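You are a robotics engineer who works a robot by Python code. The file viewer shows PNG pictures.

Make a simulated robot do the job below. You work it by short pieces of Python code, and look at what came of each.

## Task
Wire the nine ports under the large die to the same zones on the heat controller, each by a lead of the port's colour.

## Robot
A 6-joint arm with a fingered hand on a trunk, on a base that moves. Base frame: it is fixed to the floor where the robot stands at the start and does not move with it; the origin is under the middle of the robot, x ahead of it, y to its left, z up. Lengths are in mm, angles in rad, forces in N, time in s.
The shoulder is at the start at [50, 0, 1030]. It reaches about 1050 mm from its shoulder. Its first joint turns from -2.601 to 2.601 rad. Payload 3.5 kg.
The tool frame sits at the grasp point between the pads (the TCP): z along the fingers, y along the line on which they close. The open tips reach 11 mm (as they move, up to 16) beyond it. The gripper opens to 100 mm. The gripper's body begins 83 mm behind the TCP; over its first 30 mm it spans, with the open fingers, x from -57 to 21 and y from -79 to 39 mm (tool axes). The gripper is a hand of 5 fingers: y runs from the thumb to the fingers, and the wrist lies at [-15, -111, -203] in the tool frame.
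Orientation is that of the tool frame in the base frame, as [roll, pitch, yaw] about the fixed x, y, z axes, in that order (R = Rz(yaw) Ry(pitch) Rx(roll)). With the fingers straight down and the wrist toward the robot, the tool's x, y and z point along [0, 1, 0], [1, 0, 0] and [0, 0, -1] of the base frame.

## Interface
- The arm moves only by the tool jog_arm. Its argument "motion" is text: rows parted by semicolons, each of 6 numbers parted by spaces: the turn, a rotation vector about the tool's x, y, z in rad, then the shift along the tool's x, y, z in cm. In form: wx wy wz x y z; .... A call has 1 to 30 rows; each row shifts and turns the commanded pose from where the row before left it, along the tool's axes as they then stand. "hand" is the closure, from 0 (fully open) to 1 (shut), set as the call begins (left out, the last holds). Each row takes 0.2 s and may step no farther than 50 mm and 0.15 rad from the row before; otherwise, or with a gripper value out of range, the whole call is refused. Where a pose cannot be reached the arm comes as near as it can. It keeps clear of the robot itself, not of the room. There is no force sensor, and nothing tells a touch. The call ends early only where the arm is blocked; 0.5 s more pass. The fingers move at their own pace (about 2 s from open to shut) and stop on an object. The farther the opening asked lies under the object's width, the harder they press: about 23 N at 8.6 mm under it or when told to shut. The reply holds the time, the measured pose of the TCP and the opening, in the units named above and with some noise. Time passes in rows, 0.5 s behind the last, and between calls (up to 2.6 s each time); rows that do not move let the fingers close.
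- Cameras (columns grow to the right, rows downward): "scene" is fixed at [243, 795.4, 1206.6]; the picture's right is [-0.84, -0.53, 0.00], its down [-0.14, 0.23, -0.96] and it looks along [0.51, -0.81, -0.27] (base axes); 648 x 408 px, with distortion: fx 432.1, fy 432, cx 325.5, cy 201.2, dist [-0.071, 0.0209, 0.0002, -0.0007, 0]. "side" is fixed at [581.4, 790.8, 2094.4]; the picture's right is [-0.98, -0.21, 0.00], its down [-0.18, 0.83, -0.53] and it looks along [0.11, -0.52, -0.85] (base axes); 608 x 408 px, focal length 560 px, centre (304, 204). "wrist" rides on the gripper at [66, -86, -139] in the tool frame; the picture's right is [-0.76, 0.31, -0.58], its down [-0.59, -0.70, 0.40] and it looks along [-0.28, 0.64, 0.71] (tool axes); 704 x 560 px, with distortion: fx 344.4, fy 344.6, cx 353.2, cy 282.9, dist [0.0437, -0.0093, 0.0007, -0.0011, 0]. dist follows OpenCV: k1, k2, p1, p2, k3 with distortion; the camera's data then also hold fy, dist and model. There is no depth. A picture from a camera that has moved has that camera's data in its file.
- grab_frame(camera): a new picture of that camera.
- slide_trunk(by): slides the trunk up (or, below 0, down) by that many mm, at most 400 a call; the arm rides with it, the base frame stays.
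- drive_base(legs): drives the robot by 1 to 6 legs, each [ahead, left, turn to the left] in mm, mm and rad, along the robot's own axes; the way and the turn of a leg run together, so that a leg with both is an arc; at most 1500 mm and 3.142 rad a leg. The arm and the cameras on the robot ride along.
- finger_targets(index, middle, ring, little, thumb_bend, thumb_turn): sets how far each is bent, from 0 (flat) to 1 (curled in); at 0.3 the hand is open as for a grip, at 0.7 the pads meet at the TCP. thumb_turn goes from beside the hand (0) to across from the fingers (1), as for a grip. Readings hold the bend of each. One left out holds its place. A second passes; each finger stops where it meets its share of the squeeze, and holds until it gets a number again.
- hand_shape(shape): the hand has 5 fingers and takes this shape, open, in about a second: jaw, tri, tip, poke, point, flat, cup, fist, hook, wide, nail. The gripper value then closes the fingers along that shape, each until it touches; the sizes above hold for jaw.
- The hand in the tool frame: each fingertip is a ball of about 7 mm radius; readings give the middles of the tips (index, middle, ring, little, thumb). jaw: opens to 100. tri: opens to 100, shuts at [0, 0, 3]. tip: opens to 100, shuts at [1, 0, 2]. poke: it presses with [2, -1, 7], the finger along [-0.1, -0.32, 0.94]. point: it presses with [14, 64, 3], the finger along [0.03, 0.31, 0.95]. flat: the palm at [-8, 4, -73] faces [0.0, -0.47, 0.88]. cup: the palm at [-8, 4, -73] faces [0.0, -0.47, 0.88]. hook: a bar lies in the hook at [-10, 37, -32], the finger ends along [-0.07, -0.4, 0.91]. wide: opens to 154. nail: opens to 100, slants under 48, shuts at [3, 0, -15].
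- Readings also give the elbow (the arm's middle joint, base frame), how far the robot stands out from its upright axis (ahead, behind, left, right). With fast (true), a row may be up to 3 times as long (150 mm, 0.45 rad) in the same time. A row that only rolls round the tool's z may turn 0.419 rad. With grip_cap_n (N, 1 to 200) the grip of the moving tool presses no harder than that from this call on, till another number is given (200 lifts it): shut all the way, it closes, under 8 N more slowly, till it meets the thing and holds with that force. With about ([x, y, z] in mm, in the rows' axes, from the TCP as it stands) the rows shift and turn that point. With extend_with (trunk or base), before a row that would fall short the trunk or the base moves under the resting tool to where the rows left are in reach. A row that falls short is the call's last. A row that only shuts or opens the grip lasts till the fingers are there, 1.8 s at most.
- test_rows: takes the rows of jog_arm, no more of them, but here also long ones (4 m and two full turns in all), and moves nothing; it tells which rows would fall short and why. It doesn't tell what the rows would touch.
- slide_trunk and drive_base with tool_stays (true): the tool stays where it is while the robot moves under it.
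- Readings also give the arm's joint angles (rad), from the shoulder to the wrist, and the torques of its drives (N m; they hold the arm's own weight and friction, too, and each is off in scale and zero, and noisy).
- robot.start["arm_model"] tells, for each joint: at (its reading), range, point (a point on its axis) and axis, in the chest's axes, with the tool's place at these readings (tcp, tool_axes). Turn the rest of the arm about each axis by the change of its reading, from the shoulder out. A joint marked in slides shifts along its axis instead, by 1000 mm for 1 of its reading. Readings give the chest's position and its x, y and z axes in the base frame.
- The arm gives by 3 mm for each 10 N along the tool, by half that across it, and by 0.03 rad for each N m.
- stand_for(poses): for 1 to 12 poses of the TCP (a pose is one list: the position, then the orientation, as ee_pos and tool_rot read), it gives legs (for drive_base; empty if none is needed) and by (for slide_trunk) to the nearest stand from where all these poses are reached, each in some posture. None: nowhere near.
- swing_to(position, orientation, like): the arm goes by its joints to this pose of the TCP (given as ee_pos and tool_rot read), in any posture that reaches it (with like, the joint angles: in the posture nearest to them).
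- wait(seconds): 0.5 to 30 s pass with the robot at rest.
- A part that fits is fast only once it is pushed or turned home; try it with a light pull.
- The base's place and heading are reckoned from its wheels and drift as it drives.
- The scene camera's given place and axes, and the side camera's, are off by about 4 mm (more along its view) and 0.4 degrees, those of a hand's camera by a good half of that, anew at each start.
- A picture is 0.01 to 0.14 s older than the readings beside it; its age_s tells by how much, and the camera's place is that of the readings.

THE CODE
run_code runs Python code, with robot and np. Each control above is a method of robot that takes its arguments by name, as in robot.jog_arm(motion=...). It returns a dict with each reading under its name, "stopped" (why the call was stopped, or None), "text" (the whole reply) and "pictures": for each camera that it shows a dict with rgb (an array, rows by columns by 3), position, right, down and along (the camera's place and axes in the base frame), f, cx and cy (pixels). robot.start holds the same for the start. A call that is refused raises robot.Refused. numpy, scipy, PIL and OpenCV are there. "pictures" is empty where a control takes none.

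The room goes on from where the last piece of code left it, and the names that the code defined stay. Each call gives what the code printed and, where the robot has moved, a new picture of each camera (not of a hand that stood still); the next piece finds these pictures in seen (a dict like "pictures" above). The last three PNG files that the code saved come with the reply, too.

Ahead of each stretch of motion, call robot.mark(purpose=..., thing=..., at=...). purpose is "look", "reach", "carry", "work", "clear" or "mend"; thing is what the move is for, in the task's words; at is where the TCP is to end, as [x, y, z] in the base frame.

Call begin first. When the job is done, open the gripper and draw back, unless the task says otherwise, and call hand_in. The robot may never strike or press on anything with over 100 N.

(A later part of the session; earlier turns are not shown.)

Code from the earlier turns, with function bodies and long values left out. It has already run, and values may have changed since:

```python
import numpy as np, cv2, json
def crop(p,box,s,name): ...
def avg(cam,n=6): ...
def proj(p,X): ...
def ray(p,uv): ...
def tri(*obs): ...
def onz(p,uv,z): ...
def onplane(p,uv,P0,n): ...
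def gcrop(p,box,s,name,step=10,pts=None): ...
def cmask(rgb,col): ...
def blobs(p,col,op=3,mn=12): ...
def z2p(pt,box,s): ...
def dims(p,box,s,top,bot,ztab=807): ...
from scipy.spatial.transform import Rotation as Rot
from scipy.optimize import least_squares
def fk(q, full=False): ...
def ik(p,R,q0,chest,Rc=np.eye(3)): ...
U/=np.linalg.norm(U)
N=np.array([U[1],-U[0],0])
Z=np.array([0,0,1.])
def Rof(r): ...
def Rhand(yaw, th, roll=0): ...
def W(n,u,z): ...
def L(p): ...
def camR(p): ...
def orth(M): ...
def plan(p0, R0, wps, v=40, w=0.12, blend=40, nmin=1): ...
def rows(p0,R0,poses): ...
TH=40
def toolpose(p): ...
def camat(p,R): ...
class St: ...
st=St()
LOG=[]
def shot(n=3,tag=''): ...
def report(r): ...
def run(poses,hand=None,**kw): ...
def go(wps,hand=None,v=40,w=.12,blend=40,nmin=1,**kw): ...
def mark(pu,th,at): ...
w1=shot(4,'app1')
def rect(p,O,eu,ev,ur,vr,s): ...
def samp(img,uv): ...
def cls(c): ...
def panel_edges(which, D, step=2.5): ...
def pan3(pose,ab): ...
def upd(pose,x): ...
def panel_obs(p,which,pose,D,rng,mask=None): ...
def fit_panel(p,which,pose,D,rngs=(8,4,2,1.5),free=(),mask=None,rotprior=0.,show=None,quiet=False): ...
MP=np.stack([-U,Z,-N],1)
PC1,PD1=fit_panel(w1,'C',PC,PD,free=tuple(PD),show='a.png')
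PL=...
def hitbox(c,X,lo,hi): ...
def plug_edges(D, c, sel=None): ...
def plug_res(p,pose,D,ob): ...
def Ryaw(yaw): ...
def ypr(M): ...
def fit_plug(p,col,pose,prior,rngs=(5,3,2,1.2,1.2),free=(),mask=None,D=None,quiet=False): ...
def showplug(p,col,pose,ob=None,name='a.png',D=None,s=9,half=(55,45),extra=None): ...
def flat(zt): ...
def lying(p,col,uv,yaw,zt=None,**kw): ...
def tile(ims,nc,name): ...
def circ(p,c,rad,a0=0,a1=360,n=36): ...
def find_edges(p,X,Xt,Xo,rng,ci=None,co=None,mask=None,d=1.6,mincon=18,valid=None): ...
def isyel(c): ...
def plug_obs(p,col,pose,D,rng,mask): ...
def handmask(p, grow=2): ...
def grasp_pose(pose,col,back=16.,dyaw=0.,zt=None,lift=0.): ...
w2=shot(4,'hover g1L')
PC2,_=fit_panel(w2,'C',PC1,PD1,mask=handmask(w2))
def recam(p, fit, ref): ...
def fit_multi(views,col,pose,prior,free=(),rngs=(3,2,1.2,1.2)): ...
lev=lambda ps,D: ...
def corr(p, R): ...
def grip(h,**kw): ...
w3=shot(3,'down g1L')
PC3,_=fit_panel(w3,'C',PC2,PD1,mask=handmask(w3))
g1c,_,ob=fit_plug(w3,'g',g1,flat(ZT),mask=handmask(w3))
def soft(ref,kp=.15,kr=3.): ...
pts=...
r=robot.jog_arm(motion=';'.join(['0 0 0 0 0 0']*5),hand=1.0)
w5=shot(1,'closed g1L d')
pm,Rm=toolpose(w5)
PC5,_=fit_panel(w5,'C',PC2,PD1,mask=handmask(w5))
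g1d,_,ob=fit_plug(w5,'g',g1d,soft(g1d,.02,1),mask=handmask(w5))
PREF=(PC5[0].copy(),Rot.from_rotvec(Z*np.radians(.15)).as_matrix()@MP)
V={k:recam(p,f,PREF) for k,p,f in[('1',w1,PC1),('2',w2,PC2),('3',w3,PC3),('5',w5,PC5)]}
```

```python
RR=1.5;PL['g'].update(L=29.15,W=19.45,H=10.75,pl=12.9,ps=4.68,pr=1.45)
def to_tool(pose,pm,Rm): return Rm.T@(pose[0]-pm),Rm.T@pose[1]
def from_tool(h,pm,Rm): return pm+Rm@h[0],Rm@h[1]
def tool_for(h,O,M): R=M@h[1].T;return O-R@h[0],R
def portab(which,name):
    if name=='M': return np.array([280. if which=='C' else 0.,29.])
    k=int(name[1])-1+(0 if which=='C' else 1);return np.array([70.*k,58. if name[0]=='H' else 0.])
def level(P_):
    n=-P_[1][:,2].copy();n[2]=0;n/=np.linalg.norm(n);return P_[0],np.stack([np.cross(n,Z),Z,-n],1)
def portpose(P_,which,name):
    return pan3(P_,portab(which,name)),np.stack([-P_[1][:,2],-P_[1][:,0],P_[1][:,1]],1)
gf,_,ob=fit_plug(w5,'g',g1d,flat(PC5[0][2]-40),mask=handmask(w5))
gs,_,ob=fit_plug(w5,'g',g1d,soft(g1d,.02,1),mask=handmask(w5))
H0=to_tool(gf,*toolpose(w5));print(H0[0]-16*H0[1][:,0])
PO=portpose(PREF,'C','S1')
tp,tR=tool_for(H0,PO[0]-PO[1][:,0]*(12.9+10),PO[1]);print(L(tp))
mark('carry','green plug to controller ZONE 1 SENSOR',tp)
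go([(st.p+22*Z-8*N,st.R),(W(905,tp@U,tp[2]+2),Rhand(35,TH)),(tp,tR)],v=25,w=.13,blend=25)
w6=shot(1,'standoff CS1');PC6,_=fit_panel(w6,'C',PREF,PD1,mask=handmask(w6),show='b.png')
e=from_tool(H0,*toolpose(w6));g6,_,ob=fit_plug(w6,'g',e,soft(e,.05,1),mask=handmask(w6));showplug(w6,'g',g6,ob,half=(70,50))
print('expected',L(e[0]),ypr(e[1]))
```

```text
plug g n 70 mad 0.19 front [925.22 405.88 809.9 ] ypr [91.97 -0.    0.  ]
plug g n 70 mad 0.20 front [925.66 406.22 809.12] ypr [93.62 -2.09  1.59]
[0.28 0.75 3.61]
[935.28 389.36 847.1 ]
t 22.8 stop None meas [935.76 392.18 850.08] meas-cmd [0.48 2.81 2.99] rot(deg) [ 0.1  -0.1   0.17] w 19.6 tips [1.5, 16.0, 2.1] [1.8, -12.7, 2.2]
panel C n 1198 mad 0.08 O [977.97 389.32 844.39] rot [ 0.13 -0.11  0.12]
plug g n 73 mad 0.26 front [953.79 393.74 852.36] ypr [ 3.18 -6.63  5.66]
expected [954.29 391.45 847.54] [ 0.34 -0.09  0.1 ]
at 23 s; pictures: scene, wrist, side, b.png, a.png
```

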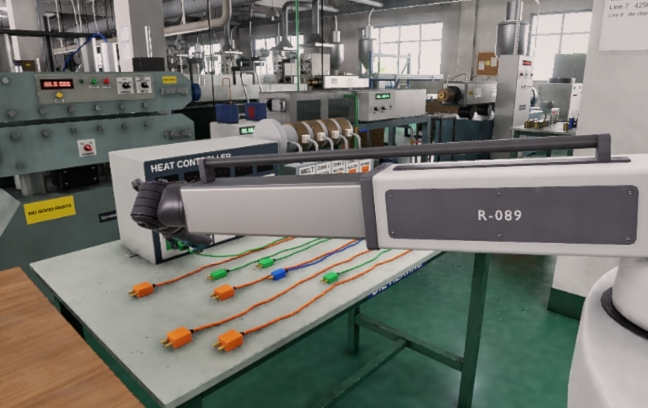

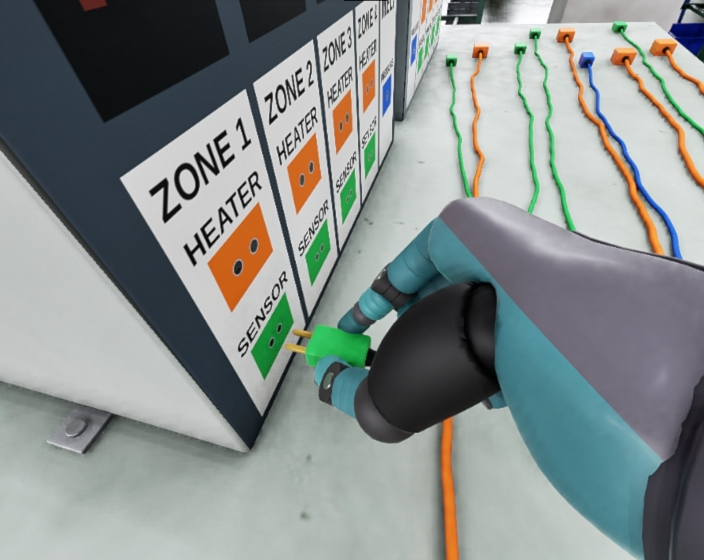

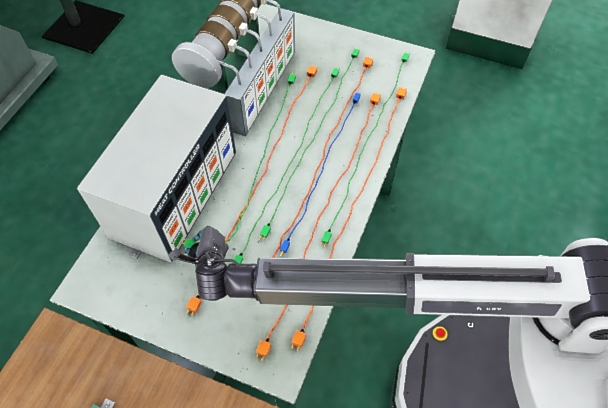

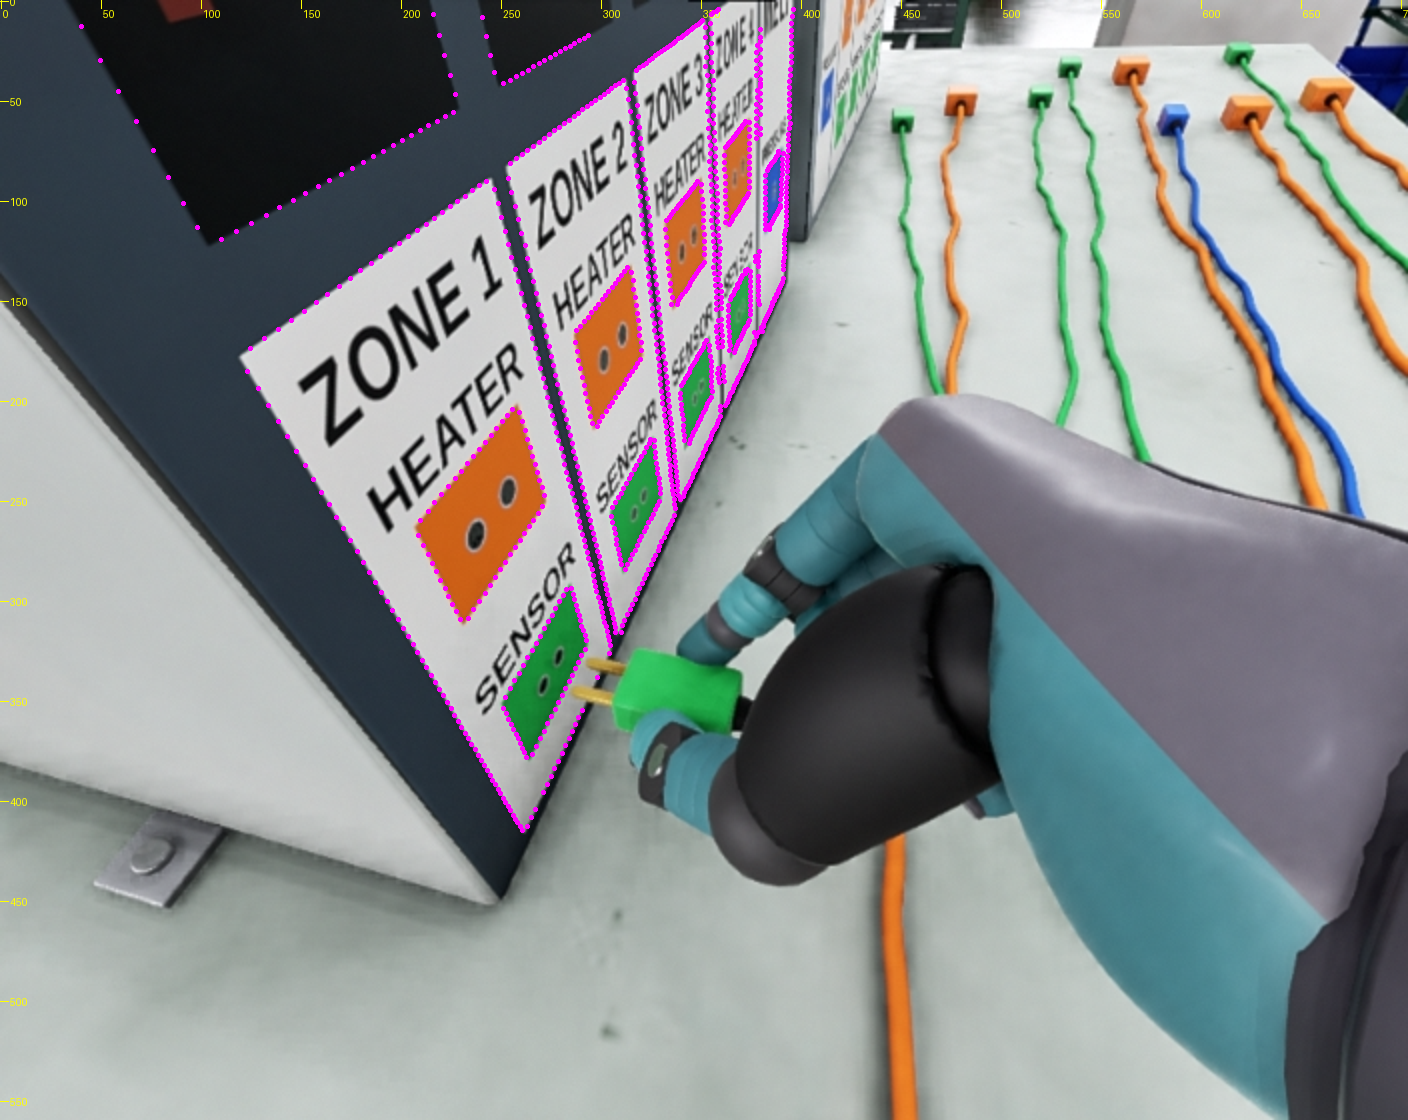

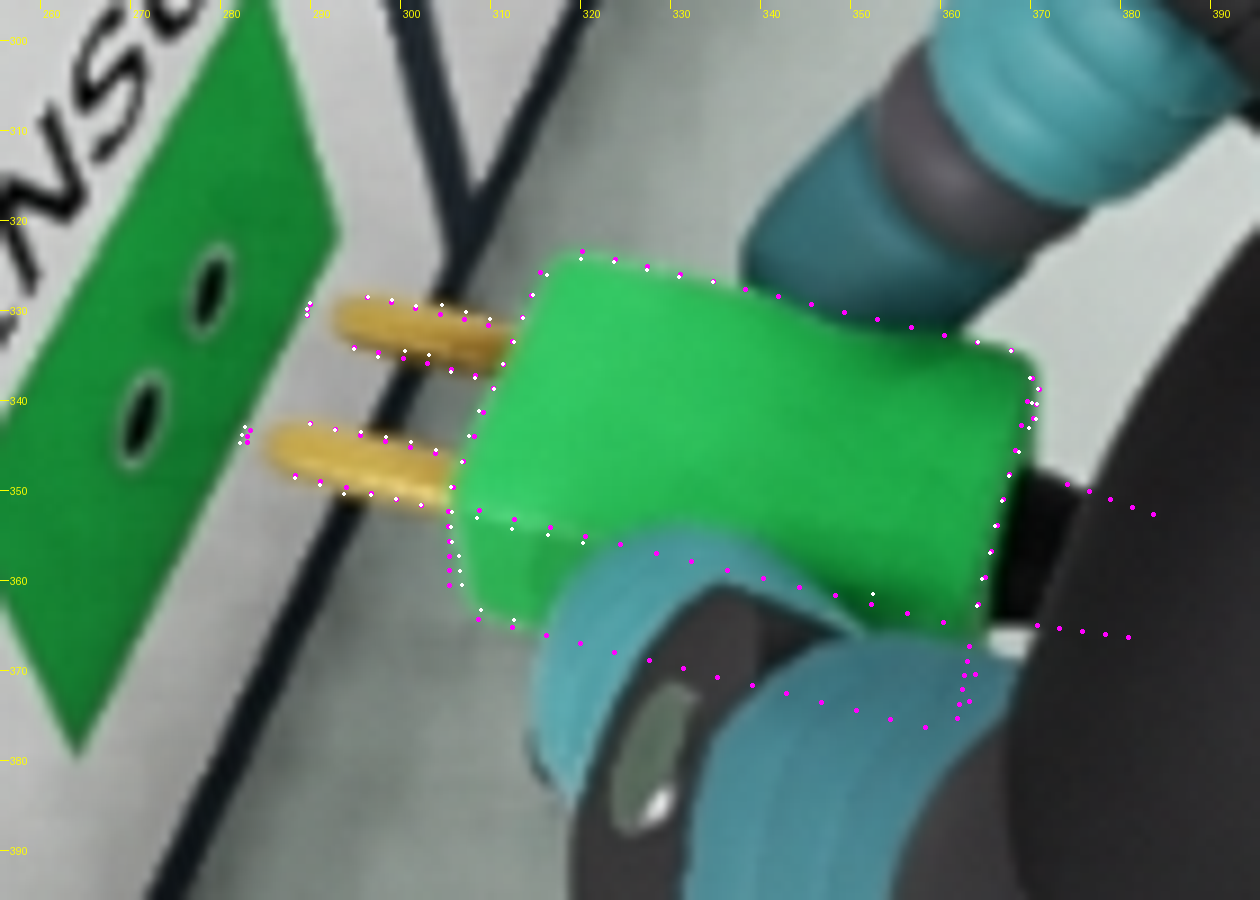

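```python
def isyel(c): return (c[...,0]>c[...,2]+45)&(c[...,1]>c[...,2]+28)&(c[...,0]>=c[...,1]+2)&(c[...,1]>.68*c[...,0])
def plug_obs(p,col,pose,D,rng,mask):
    O,M=pose;X,Tn,On,K,V=plug_edges(D,M.T@(p['position']-O));f=lambda Y:O+Y@M.T;Kc=K[:,None]
    def valid(a,b):
        ca,cb=cls(a),cls(b)
        sv=(ca==col)&((cb!=col)|(np.linalg.norm(a-b,axis=-1)>25));iv=(ca==col)&(cb==col);bv=(a.max(-1)<55)&(b.max(-1)>70)
        pv=isyel(a)&~isyel(b)
        return np.where(Kc=='s',sv,np.where(Kc=='i',iv,np.where(Kc=='b',bv,pv)))
    q,nn,good=find_edges(p,f(X),f(X+.2*Tn),f(X+.2*On),rng,mask=mask,d=1.5,mincon=16,valid=valid)
    return q,nn,good&V&np.isfinite(q).all(1),K
def rel(pl,po,col):
    # pin tip and angles in the port's frame (x in, y left, z up)
    t=po[1].T@(pl[0]+pl[1][:,0]*PL[col]['pl']-po[0]);a=Rot.from_matrix(po[1].T@pl[1]).as_euler('ZYX',degrees=True);return t,a
PO=portpose(PC6,'C','S1')
print('carried over',*rel(e,PO,'g'))
for kp,kr in[(.02,1),(.3,10),(1,30)]:
    g6,_,ob=fit_plug(w6,'g',e,soft(e,kp,kr),mask=handmask(w6),rngs=(2.5,1.5,1.2),quiet=True);print(kp,kr,*rel(g6,PO,'g'),'centre in tool',to_tool(g6,st.pm,st.Rm)[0]-16*to_tool(g6,st.pm,st.Rm)[1][:,0])
    if kp==.02: showplug(w6,'g',g6,ob,half=(70,50),extra=[PO[0]+PO[1][:,1]*4.75,PO[0]-PO[1][:,1]*4.75])
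gs,_,ob=fit_plug(w5,'g',gf,soft(gf,.02,1),mask=handmask(w5),rngs=(2.5,1.5,1.2));print(*rel(gs,gf,'g'))
s=avg('side',3);gcrop(s,(150,40,420,340),4,'b.png')
s=avg('scene',3);gcrop(s,(140,205,290,290),9,'c.png')
```

```text
carried over [-10.77   2.24   3.18] [ 0.22  0.02 -0.03]
0.02 1 [-10.58   2.45   5.06] [ 2.14 -4.88  1.33] centre in tool [0.16 1.49 4.29]
0.3 10 [-10.5    2.13   4.62] [ 1.38 -3.77  1.06] centre in tool [0.25 1.43 4.2 ]
1 30 [-10.38   1.84   4.13] [-0.11 -1.28  0.25] centre in tool [0.78 0.97 3.65]
plug g n 71 mad 0.19 front [925.89 406.32 808.67] ypr [93.72 -1.62  3.27]
[13.3  -0.28 -0.86] [ 1.75 -1.62  3.27]
at 23 s; pictures: a.png, b.png, c.png
```

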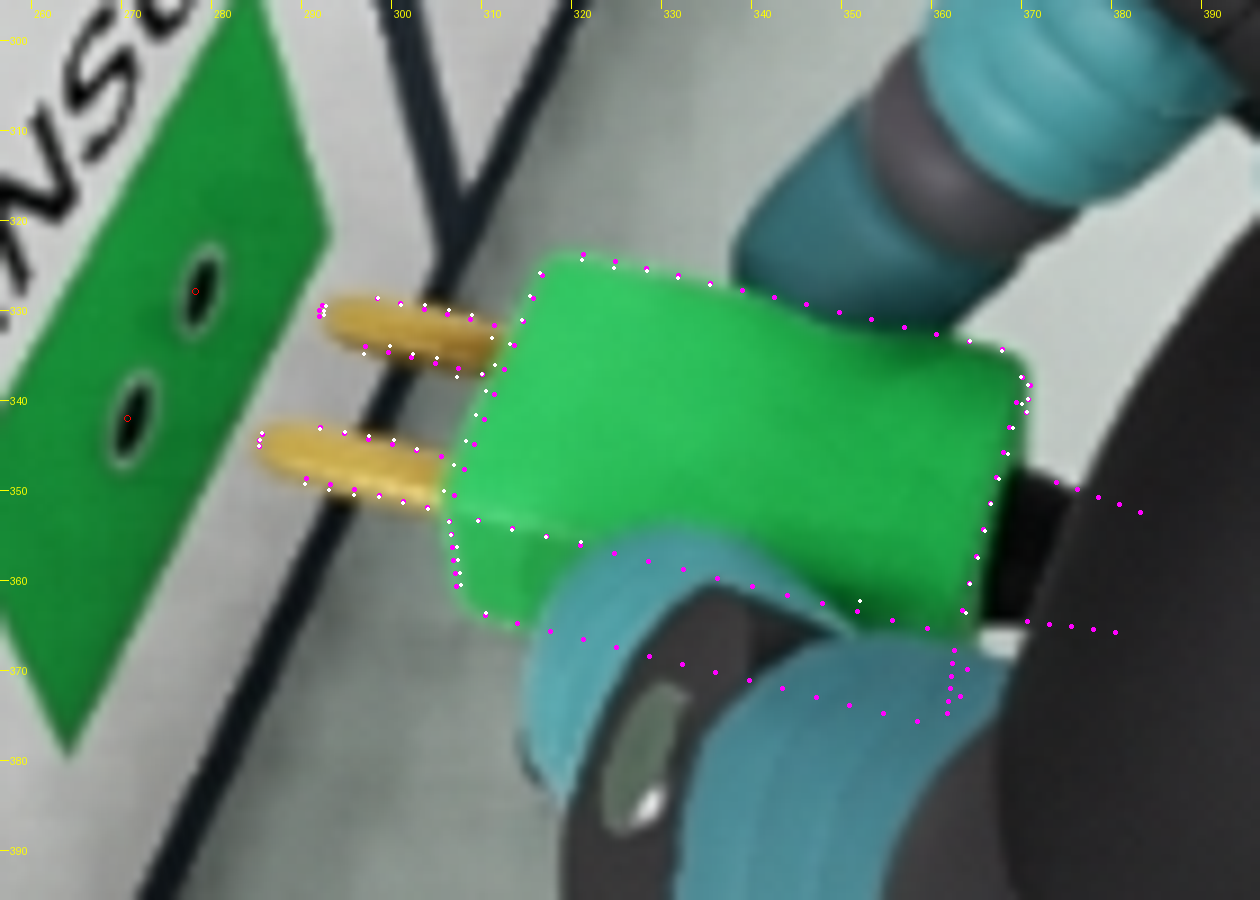

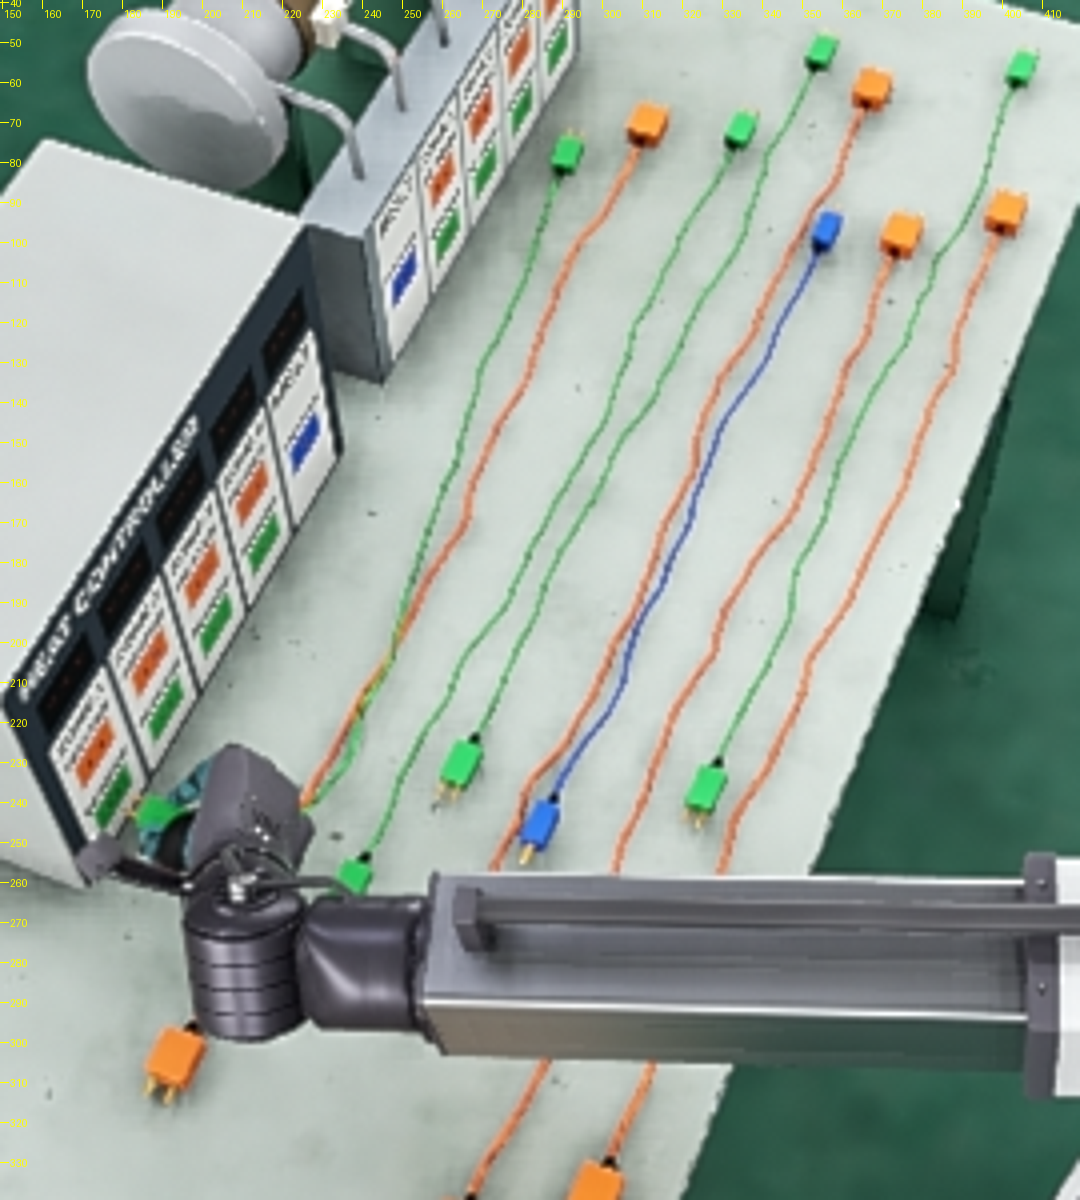

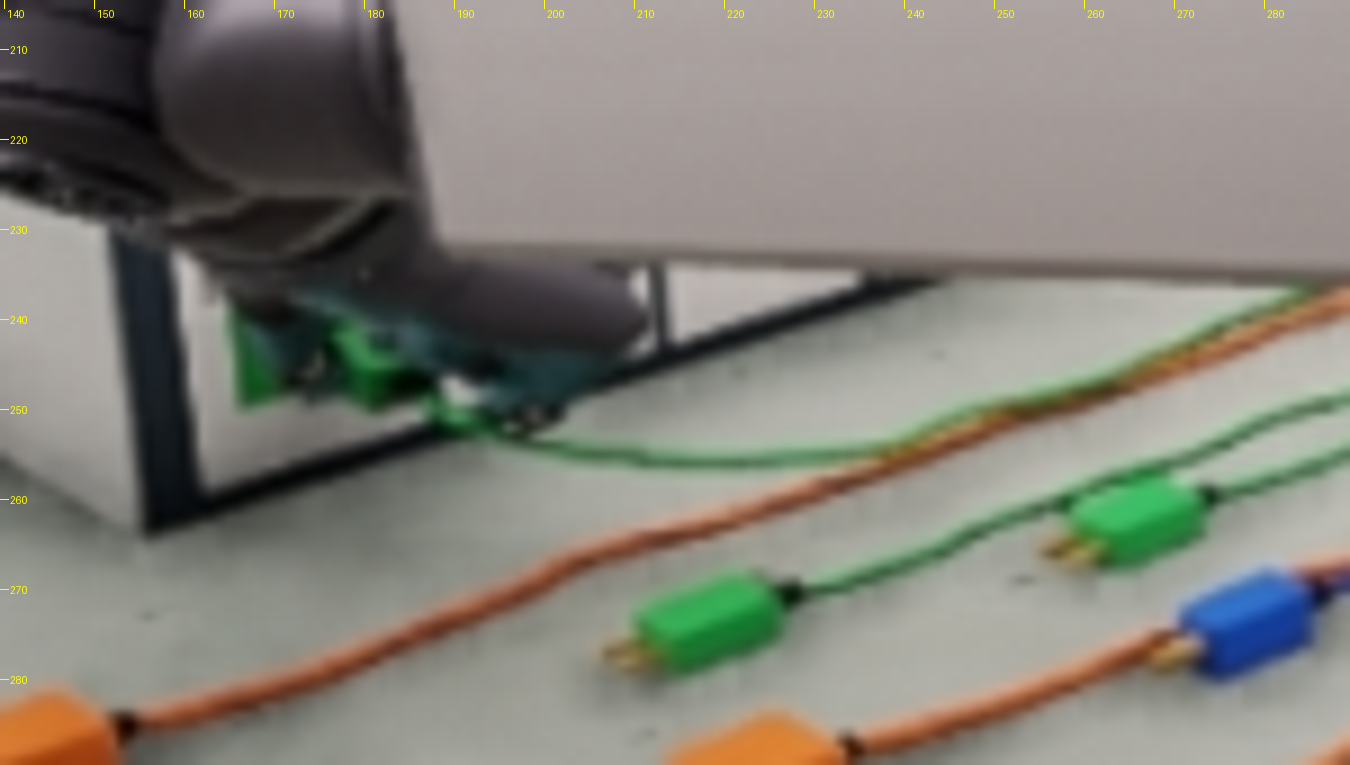

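```python
class Job: pass
J=Job();J.col='g';J.which='C';J.port='S1';J.H=H0;J.P={'C':PC6};PDS={'C':PD1}
def measure(tag='',kp=.6,kr=18,show=True,rngs=(2.5,1.5,1.2),keep=False):
    p=shot(1,tag);m=handmask(p);pm,Rm=toolpose(p)
    P_,_=fit_panel(p,J.which,J.P[J.which],PDS[J.which],rngs=(6,3,2,1.5),mask=m);J.P[J.which]=P_
    e=from_tool(J.H,pm,Rm);g,_,ob=fit_plug(p,J.col,e,soft(e,kp,kr),mask=m,rngs=rngs,quiet=True)
    gfree,_,_=fit_plug(p,J.col,g,soft(e,.02,1),mask=m,rngs=(1.5,1.2),quiet=True)
    po=portpose(P_,J.which,J.port);t,a=rel(g,po,J.col);t2,a2=rel(gfree,po,J.col)
    print('  tip',t,'ypr',a,'| free',t2,a2,'| carried',rel(e,po,J.col)[0],'n',ob[2].sum())
    J.g,J.po,J.t,J.a,J.img,J.gfree=g,po,t,a,p,gfree
    if keep: J.H=to_tool(g,pm,Rm)
    hs=[po[0]+po[1][:,1]*s*PL[J.col]['ps'] for s in(-1,1)]
    J.I=showplug(p,J.col,g,ob,half=(70,50),extra=hs,name='a.png' if show is True else show)
    return t,a
def aim(x,g=None,rot=1.,dy=0,dz=0):
    # command that puts the pin tips at depth x on the port's axis
    g=g or J.g;po=J.po;tip=g[0]+g[1][:,0]*PL[J.col]['pl'];dR=Rot.from_rotvec(rot*Rot.from_matrix(po[1]@g[1].T).as_rotvec()).as_matrix()
    tgt=po[0]+po[1]@np.array([x,dy,dz]);return st.p+(tgt+dR@(st.pm-tip)-st.pm),dR@st.R
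measure(show=False)
tp,tR=aim(-2.5)
mark('carry','green plug to controller ZONE 1 SENSOR',tp)
go([(tp,tR)],v=5)
measure()
```

```text
panel C n 1182 mad 0.08 O [978.   389.3  844.41] rot [ 0.13 -0.11  0.12]
  tip [-10.3    2.58   4.45] ypr [ 0.13 -1.8   1.05] | free [-10.58   3.18   5.27] [ 0.6  -2.29  2.87] | carried [-10.79   2.27   3.16] n 69
t 23.6 stop None meas [943.18 388.97 846.45] meas-cmd [0.03 2.05 2.8 ] rot(deg) [ 0.1  -0.29  0.  ] w 14.1 tips [0.7, 14.6, 2.7] [2.4, -13.6, 1.8]
panel C n 1092 mad 0.09 O [977.17 389.18 843.68] rot [ 0.16 -0.13  0.2 ]
  tip [-2.02 -0.32  0.49] ypr [-0.67  0.13  0.15] | free [-2.56  1.71  3.81] [ 0.69 -2.33  2.26] | carried [-2.65 -1.09 -0.6 ] n 68
at 24 s; pictures: scene, wrist, side, a.png
```

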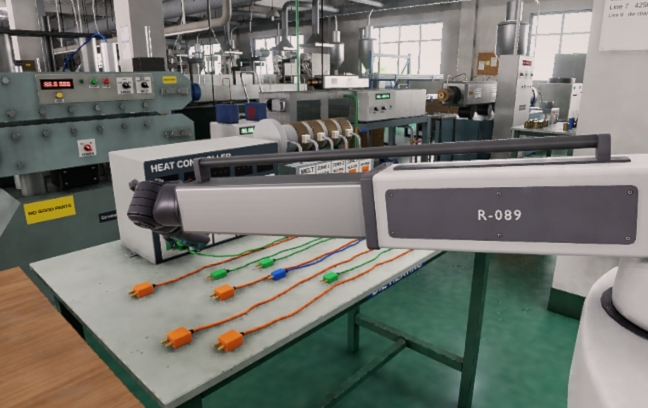

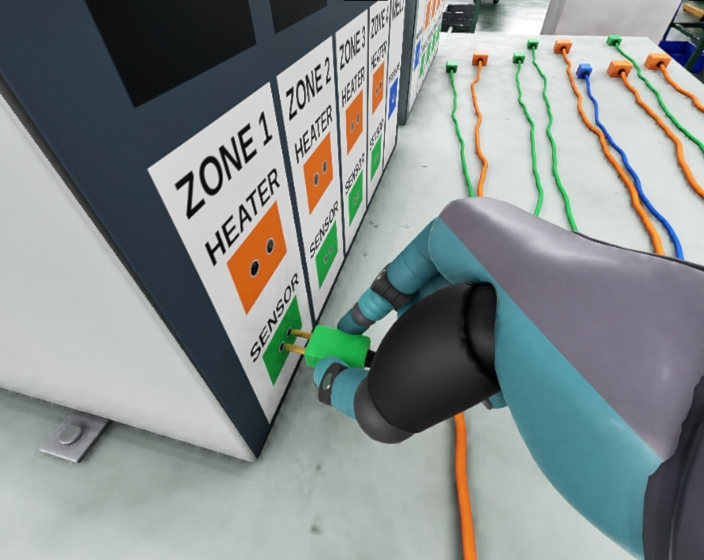

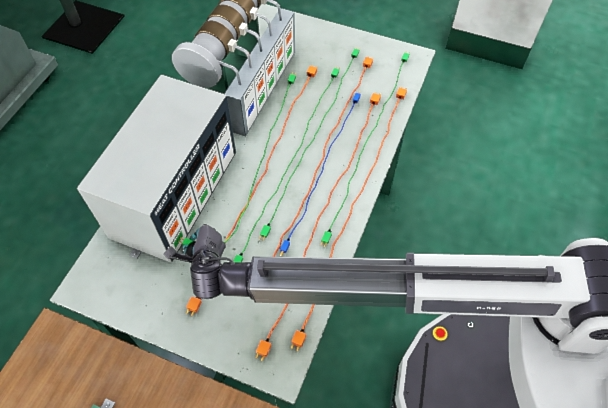

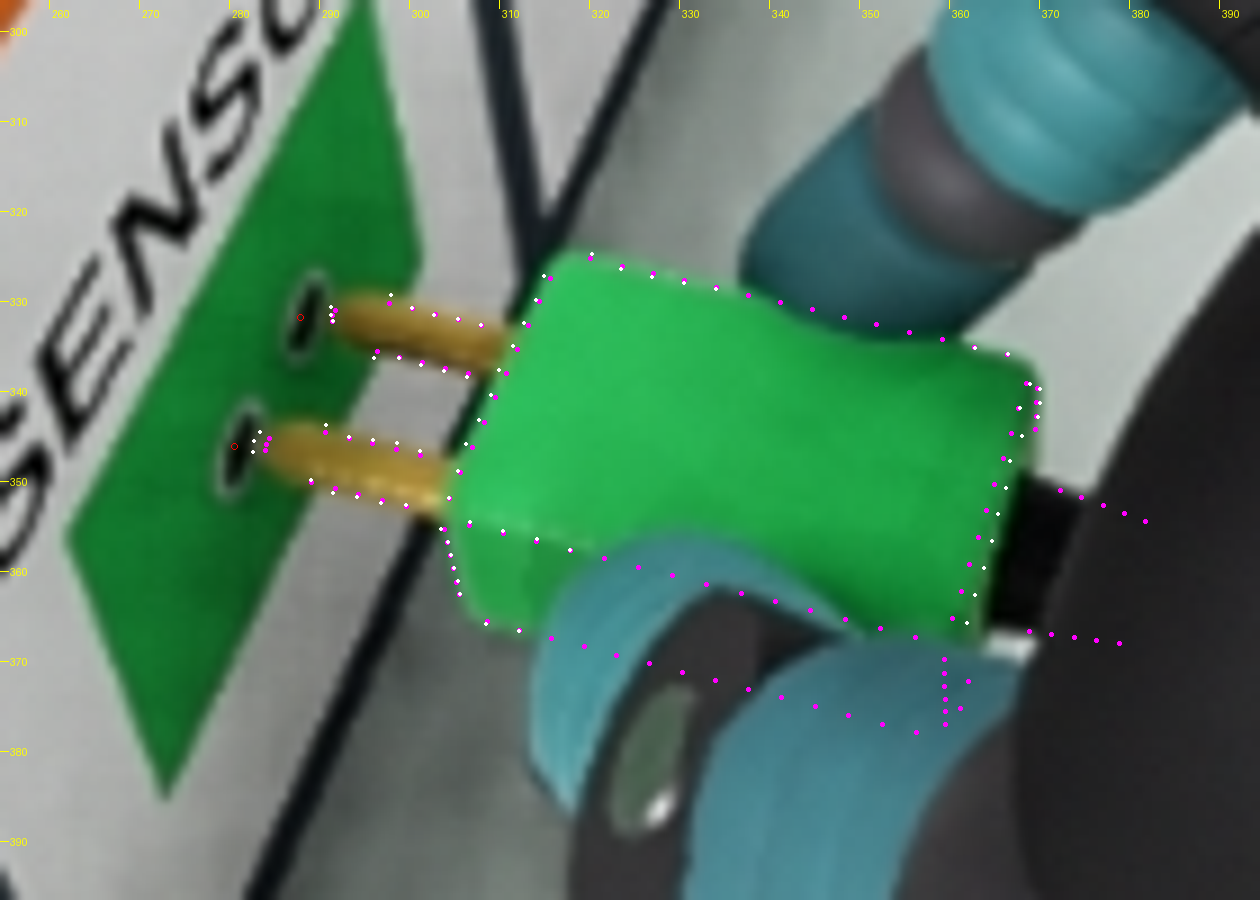

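```python
tp,tR=aim(4,rot=0,dz=-.2)
mark('work','green plug into controller ZONE 1 SENSOR',tp)
go([(tp,tR)],v=2.5)
print(st.r['joint torques'])
measure()
```

```text
t 24.9 stop None meas [948.59 388.78 845.57] meas-cmd [-0.57  1.52  2.59] rot(deg) [ 0.06 -0.4  -0.02] w 16.0 tips [0.7, 14.6, 2.7] [1.5, -12.4, 1.5]
[0.5, 31.98, -1.88, -3.88, -1.18, -0.07, -0.21]
panel C n 1067 mad 0.09 O [977.66 388.62 843.47] rot [ 0.13 -0.18  0.18]
  tip [ 2.57 -0.65 -0.17] ypr [-1.39 -0.44 -1.78] | free [1.87 2.37 4.76] [ 1.68 -5.8  -0.9 ] | carried [ 2.28 -0.75 -1.23] n 63
at 25 s; pictures: scene, wrist, side, a.png
```

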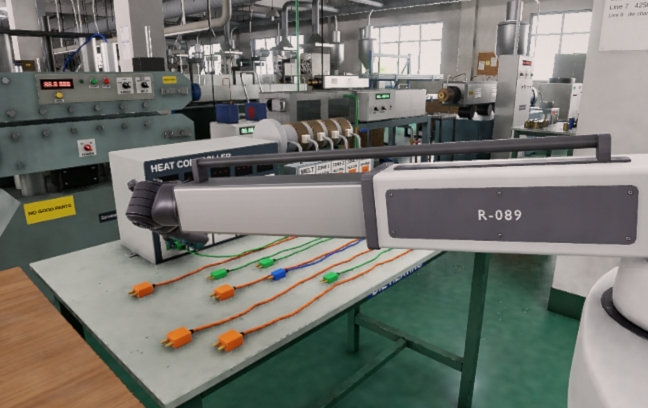

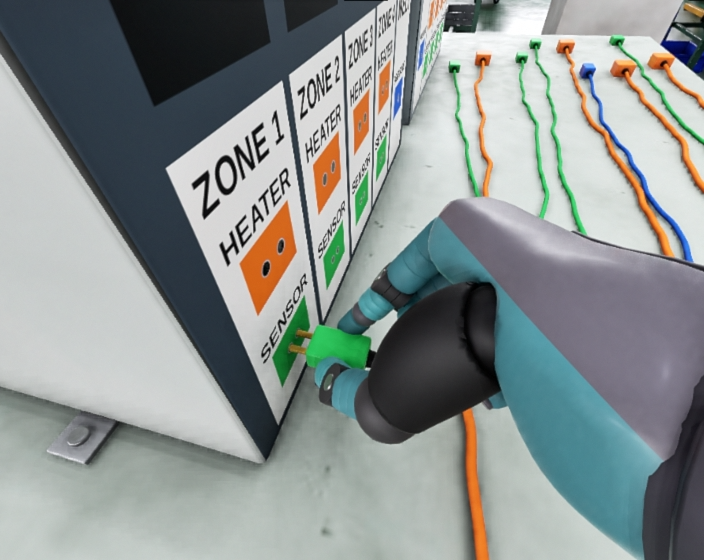

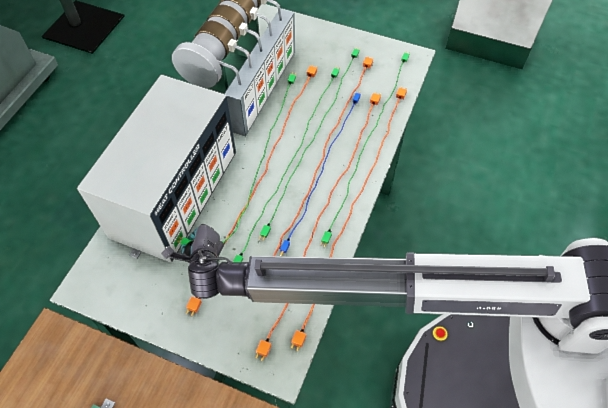

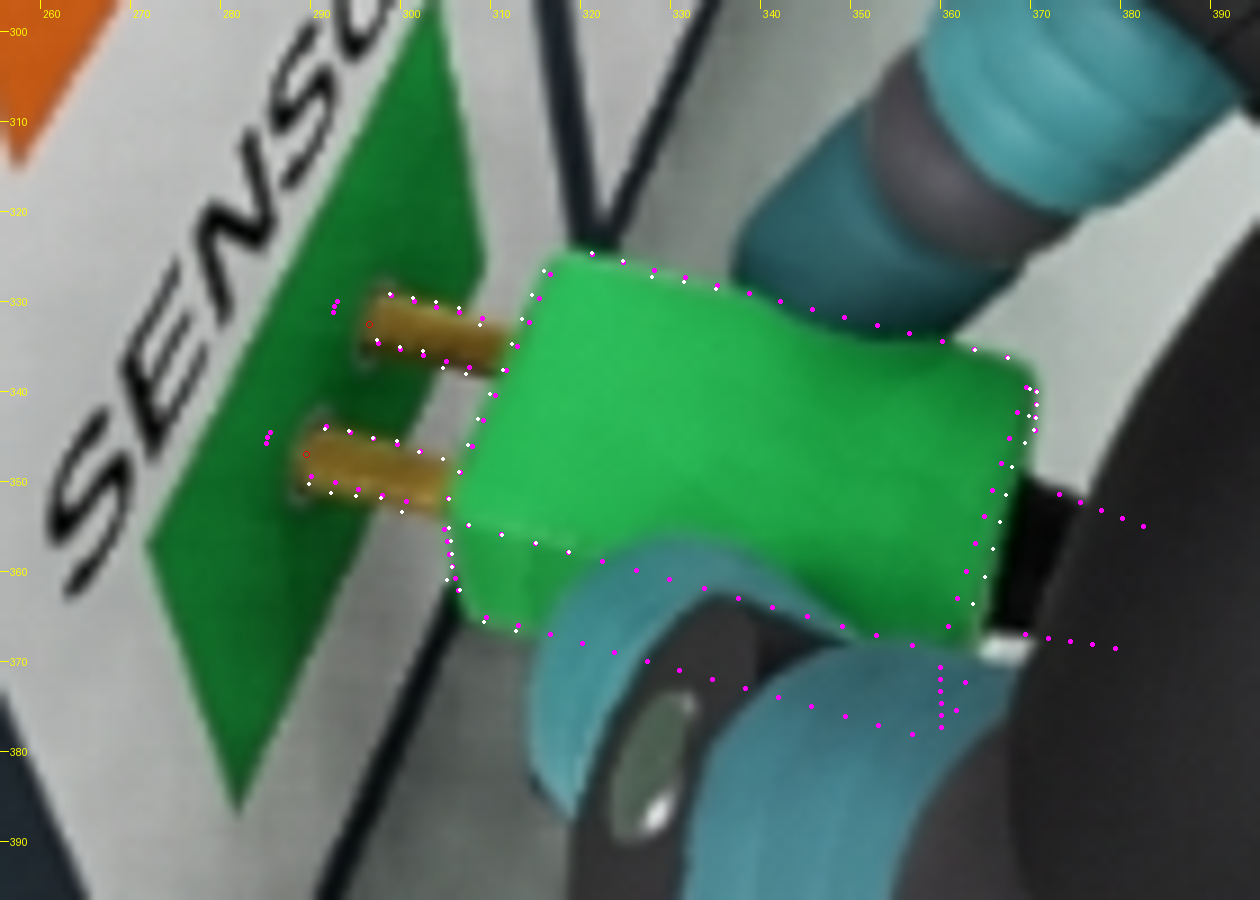

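```python
tp=st.p+J.po[1][:,0]*(12.9-2.5+3)
mark('work','green plug into controller ZONE 1 SENSOR',tp)
go([(tp,st.R)],v=3.5)
print(st.r['joint torques'])
measure()
```

```text
t 26.3 stop None meas [957.98 388.57 846.8 ] meas-cmd [-4.59  1.26  3.79] rot(deg) [-0.01 -0.28 -0.25] w 15.9 tips [0.7, 14.6, 2.7] [0.2, -12.3, 1.7]
[0.67, 35.12, -2.1, 5.47, -1.55, 1.01, 0.0]
panel C n 975 mad 0.09 O [976.89 388.08 842.87] rot [ 0.05 -0.16  0.08]
  tip [11.04 -0.25  0.45] ypr [ 0.85  1.89 -1.43] | free [10.6   1.72  2.95] [ 2.96 -0.5  -0.38] | carried [12.43 -0.57  0.52] n 32
at 26 s; pictures: scene, wrist, side, a.png
```

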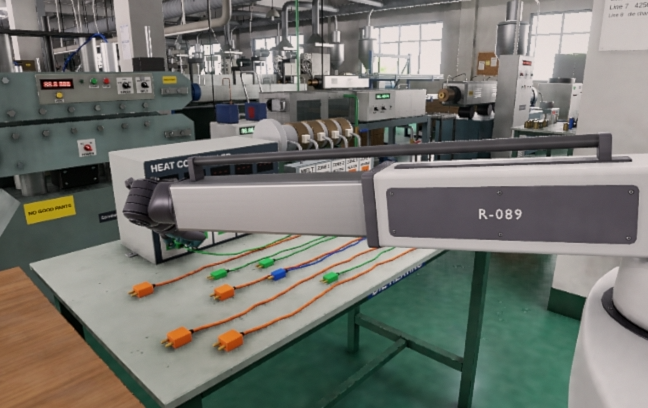

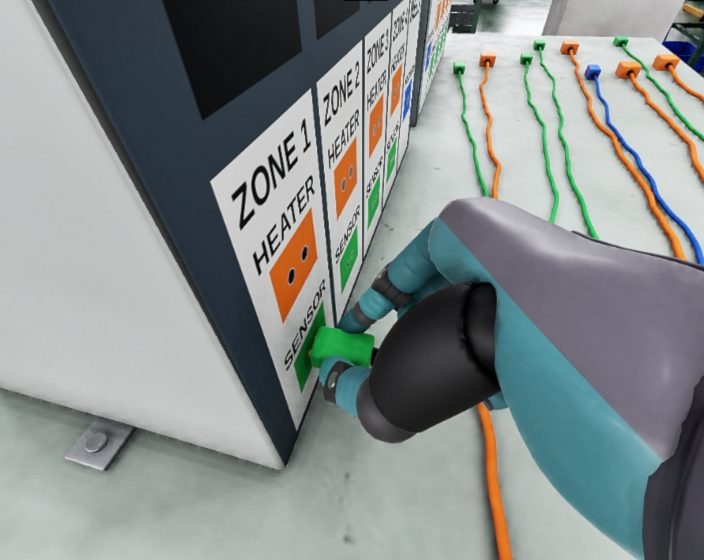

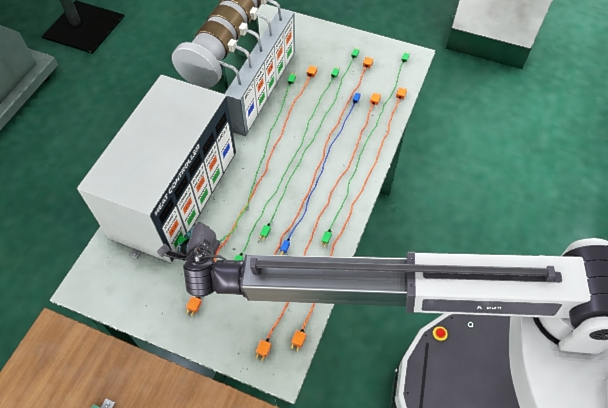

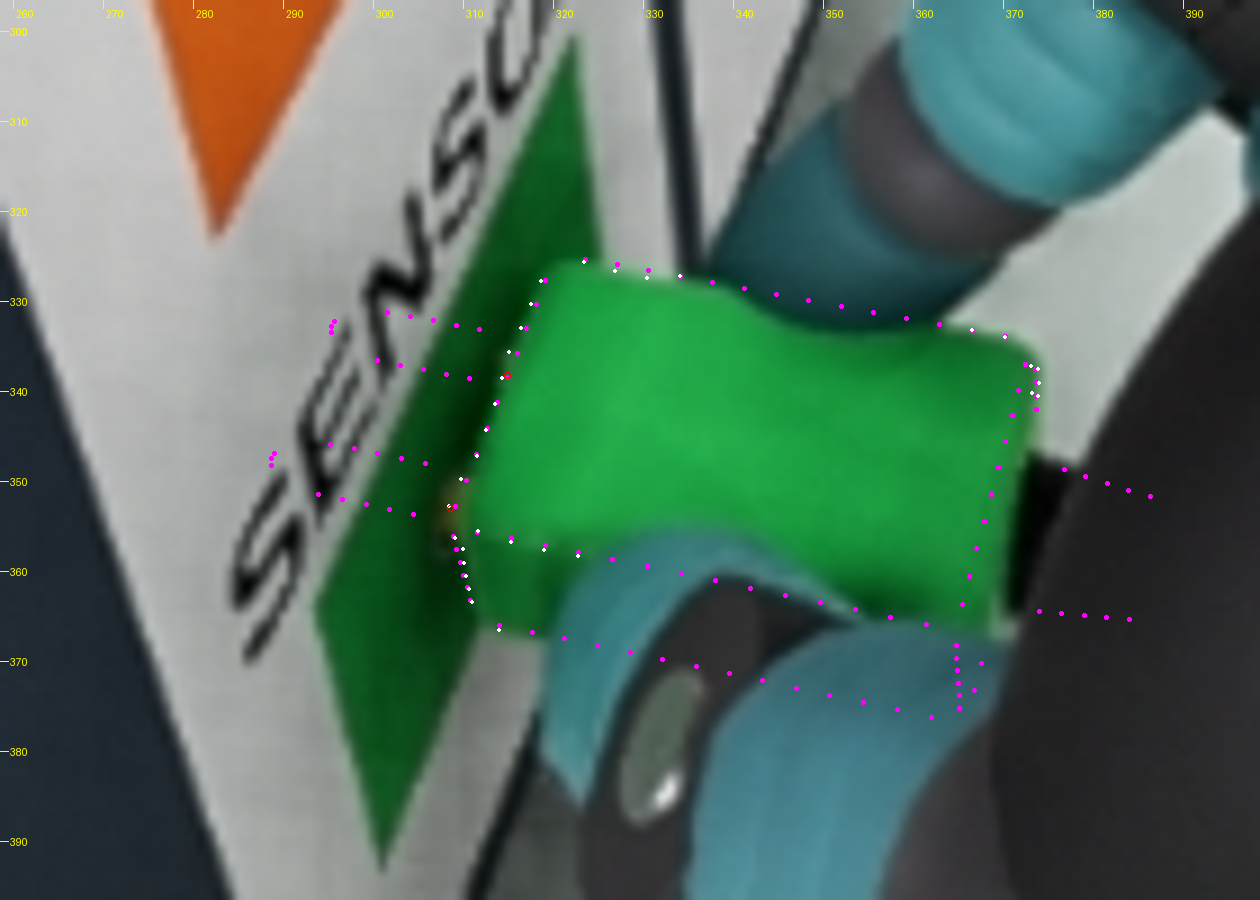

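```python
tp=st.p+J.po[1][:,0]*4
mark('work','green plug into controller ZONE 1 SENSOR',tp)
go([(tp,st.R)],v=2)
print(st.r['joint torques'])
measure(keep=True)
```

```text
t 27.1 stop None meas [960.27 389.3  846.74] meas-cmd [-6.3   1.99  3.71] rot(deg) [ 0.04 -0.14 -0.18] w 15.9 tips [0.7, 14.6, 2.7] [-1.0, -12.2, 2.2]
[1.32, 35.18, -1.77, 11.89, -1.86, 1.59, 0.1]
panel C n 945 mad 0.09 O [977.22 388.56 842.93] rot [ 0.08 -0.04  0.22]
  tip [15.81  0.13  0.46] ypr [-0.17  2.31 -0.74] | free [16.27 -0.71 -1.43] [-0.27  3.67 -0.85] | carried [14.38 -0.3   0.34] n 24
at 27 s; pictures: scene, wrist, side, a.png
```

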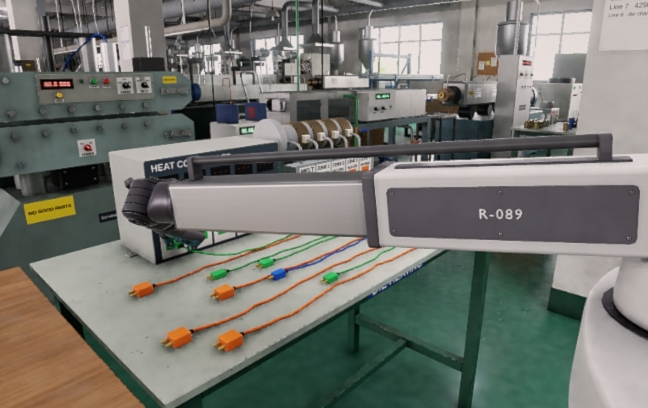

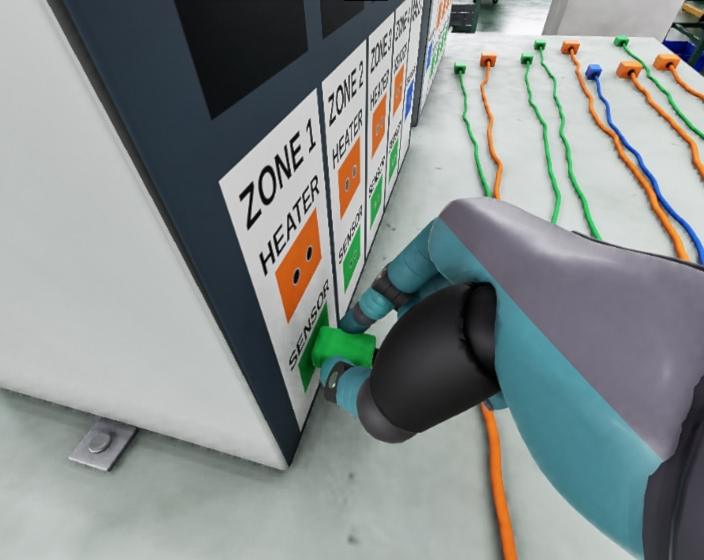

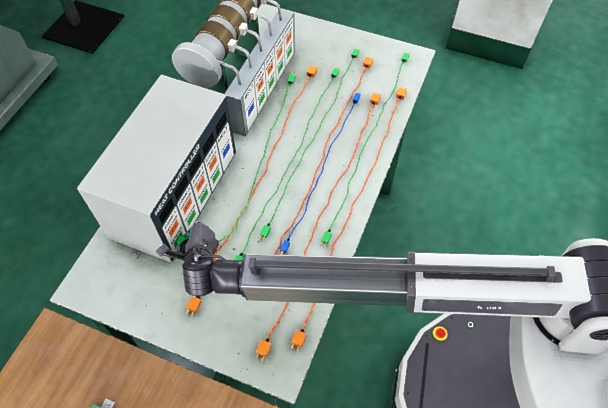

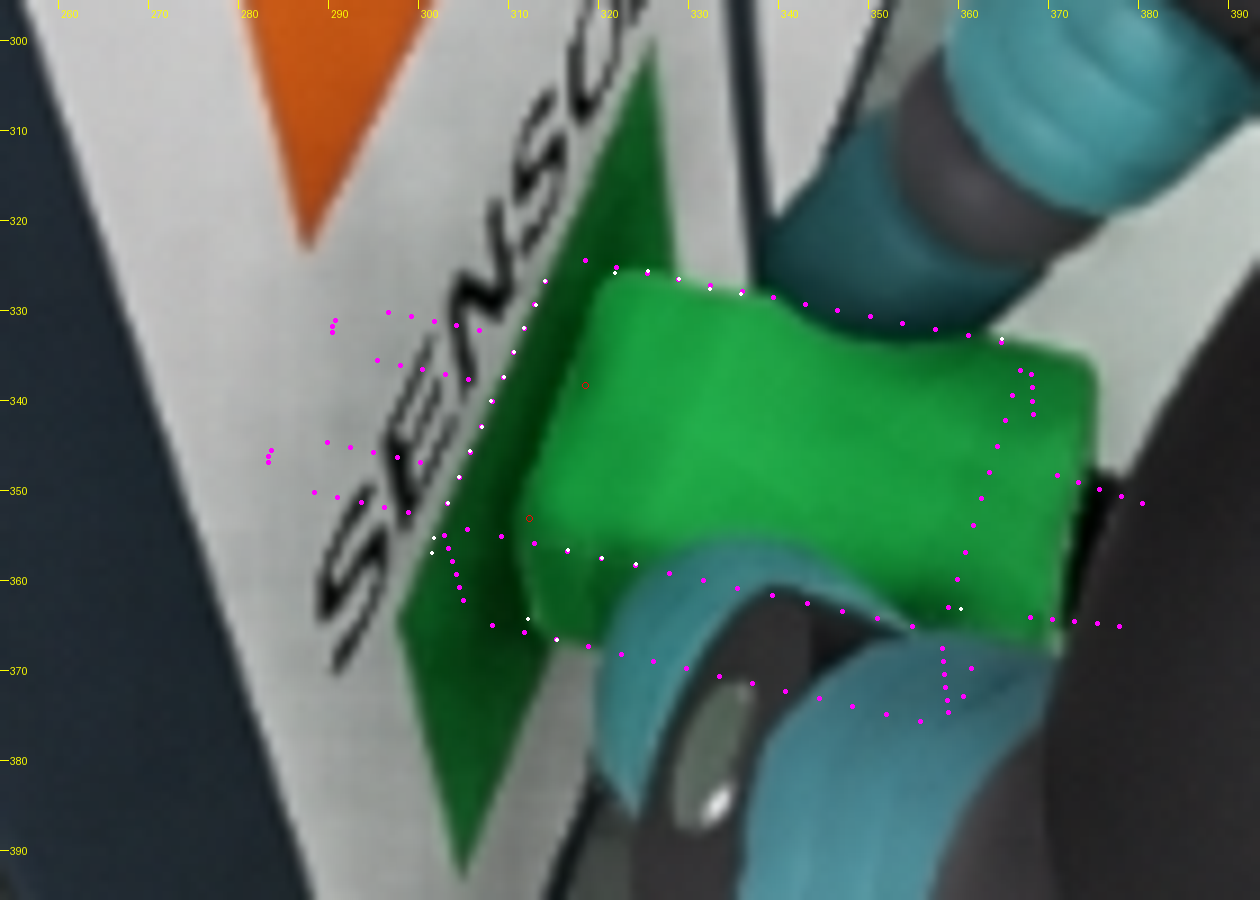

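```python
def seat_obs(p,col,pose,D,rng,mask,po):
    O,M=pose;X,Tn,On,K,V=plug_edges(D,M.T@(p['position']-O));f=lambda Y:O+Y@M.T;Kc=K[:,None];front=(X[:,0]>-1.9)[:,None]
    def valid(a,b):
        ca,cb=cls(a),cls(b);ia=(ca==col)
        if col=='g': ia|=(a[...,1]>1.8*a[...,0])&(a[...,1]>1.6*a[...,2])&(a[...,1]>50)
        fv=ia&(a.max(-1)>b.max(-1)+12)
        sv=ia&((cb!=col)|(np.linalg.norm(a-b,axis=-1)>25));iv=ia&(cb==col);bv=(a.max(-1)<55)&(b.max(-1)>70)
        return np.where(Kc=='s',np.where(front,fv,sv),np.where(Kc=='i',iv,np.where(Kc=='b',bv,False)))
    q,nn,good=find_edges(p,f(X),f(X+.2*Tn),f(X+.2*On),rng,mask=mask,d=1.5,mincon=14,valid=valid)
    return q,nn,good&V&np.isfinite(q).all(1),K
def seat(p,col,po,mask=None,name='a.png',quiet=False):
    D=PL[col];mask=handmask(p) if mask is None else mask;best=None
    for gap0 in(0,1.5,3,4.5):
        pose=(po[0]-gap0*po[1][:,0],po[1])
        for rng in(3,2,1.3):
            ob=seat_obs(p,col,pose,D,rng,mask,po)
            def res(x):
                ps=upd(pose,x);e=plug_res(p,ps,D,ob);e=np.sign(e)*.5*np.sqrt(np.log1p((e/.5)**2));t=po[1].T@(ps[0]-po[0])
                return np.r_[e,3*t[1:],25*Rot.from_matrix(ps[1]@po[1].T).as_rotvec(),1e-2*x]
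            s=least_squares(res,np.zeros(6),x_scale=[1,1,1,.05,.05,.05]);pose=upd(pose,s.x)
        sc_=np.sum(np.exp(-(plug_res(p,pose,D,ob)/.6)**2))
        if best is None or sc_>best[0]: best=(sc_,pose,ob)
    sc_,pose,ob=best;t=po[1].T@(pose[0]-po[0])
    if not quiet: print('  seat gap %.2f'%-t[0],'yz',t[1:],'ypr',rel(pose,po,col)[1],'score %.0f'%sc_)
    J.I=showplug(p,col,pose,ob,half=(70,50),name=name)
    return -t[0],pose
P_,_=fit_panel(LOG[-2],'C',J.P['C'],PD1,mask=handmask(LOG[-2]));seat(LOG[-2],'g',portpose(P_,'C','S1'),name='b.png')
gap,gp_=seat(J.img,'g',J.po)
```

```text
panel C n 974 mad 0.09 O [976.89 388.08 842.87] rot [ 0.05 -0.16  0.08]
  seat gap 1.69 yz [-0.29  0.22] ypr [2.38 1.65 0.08] score 22
  seat gap 0.36 yz [-0.23  0.15] ypr [2.07 0.66 0.1 ] score 24
at 27 s; pictures: b.png, a.png
```

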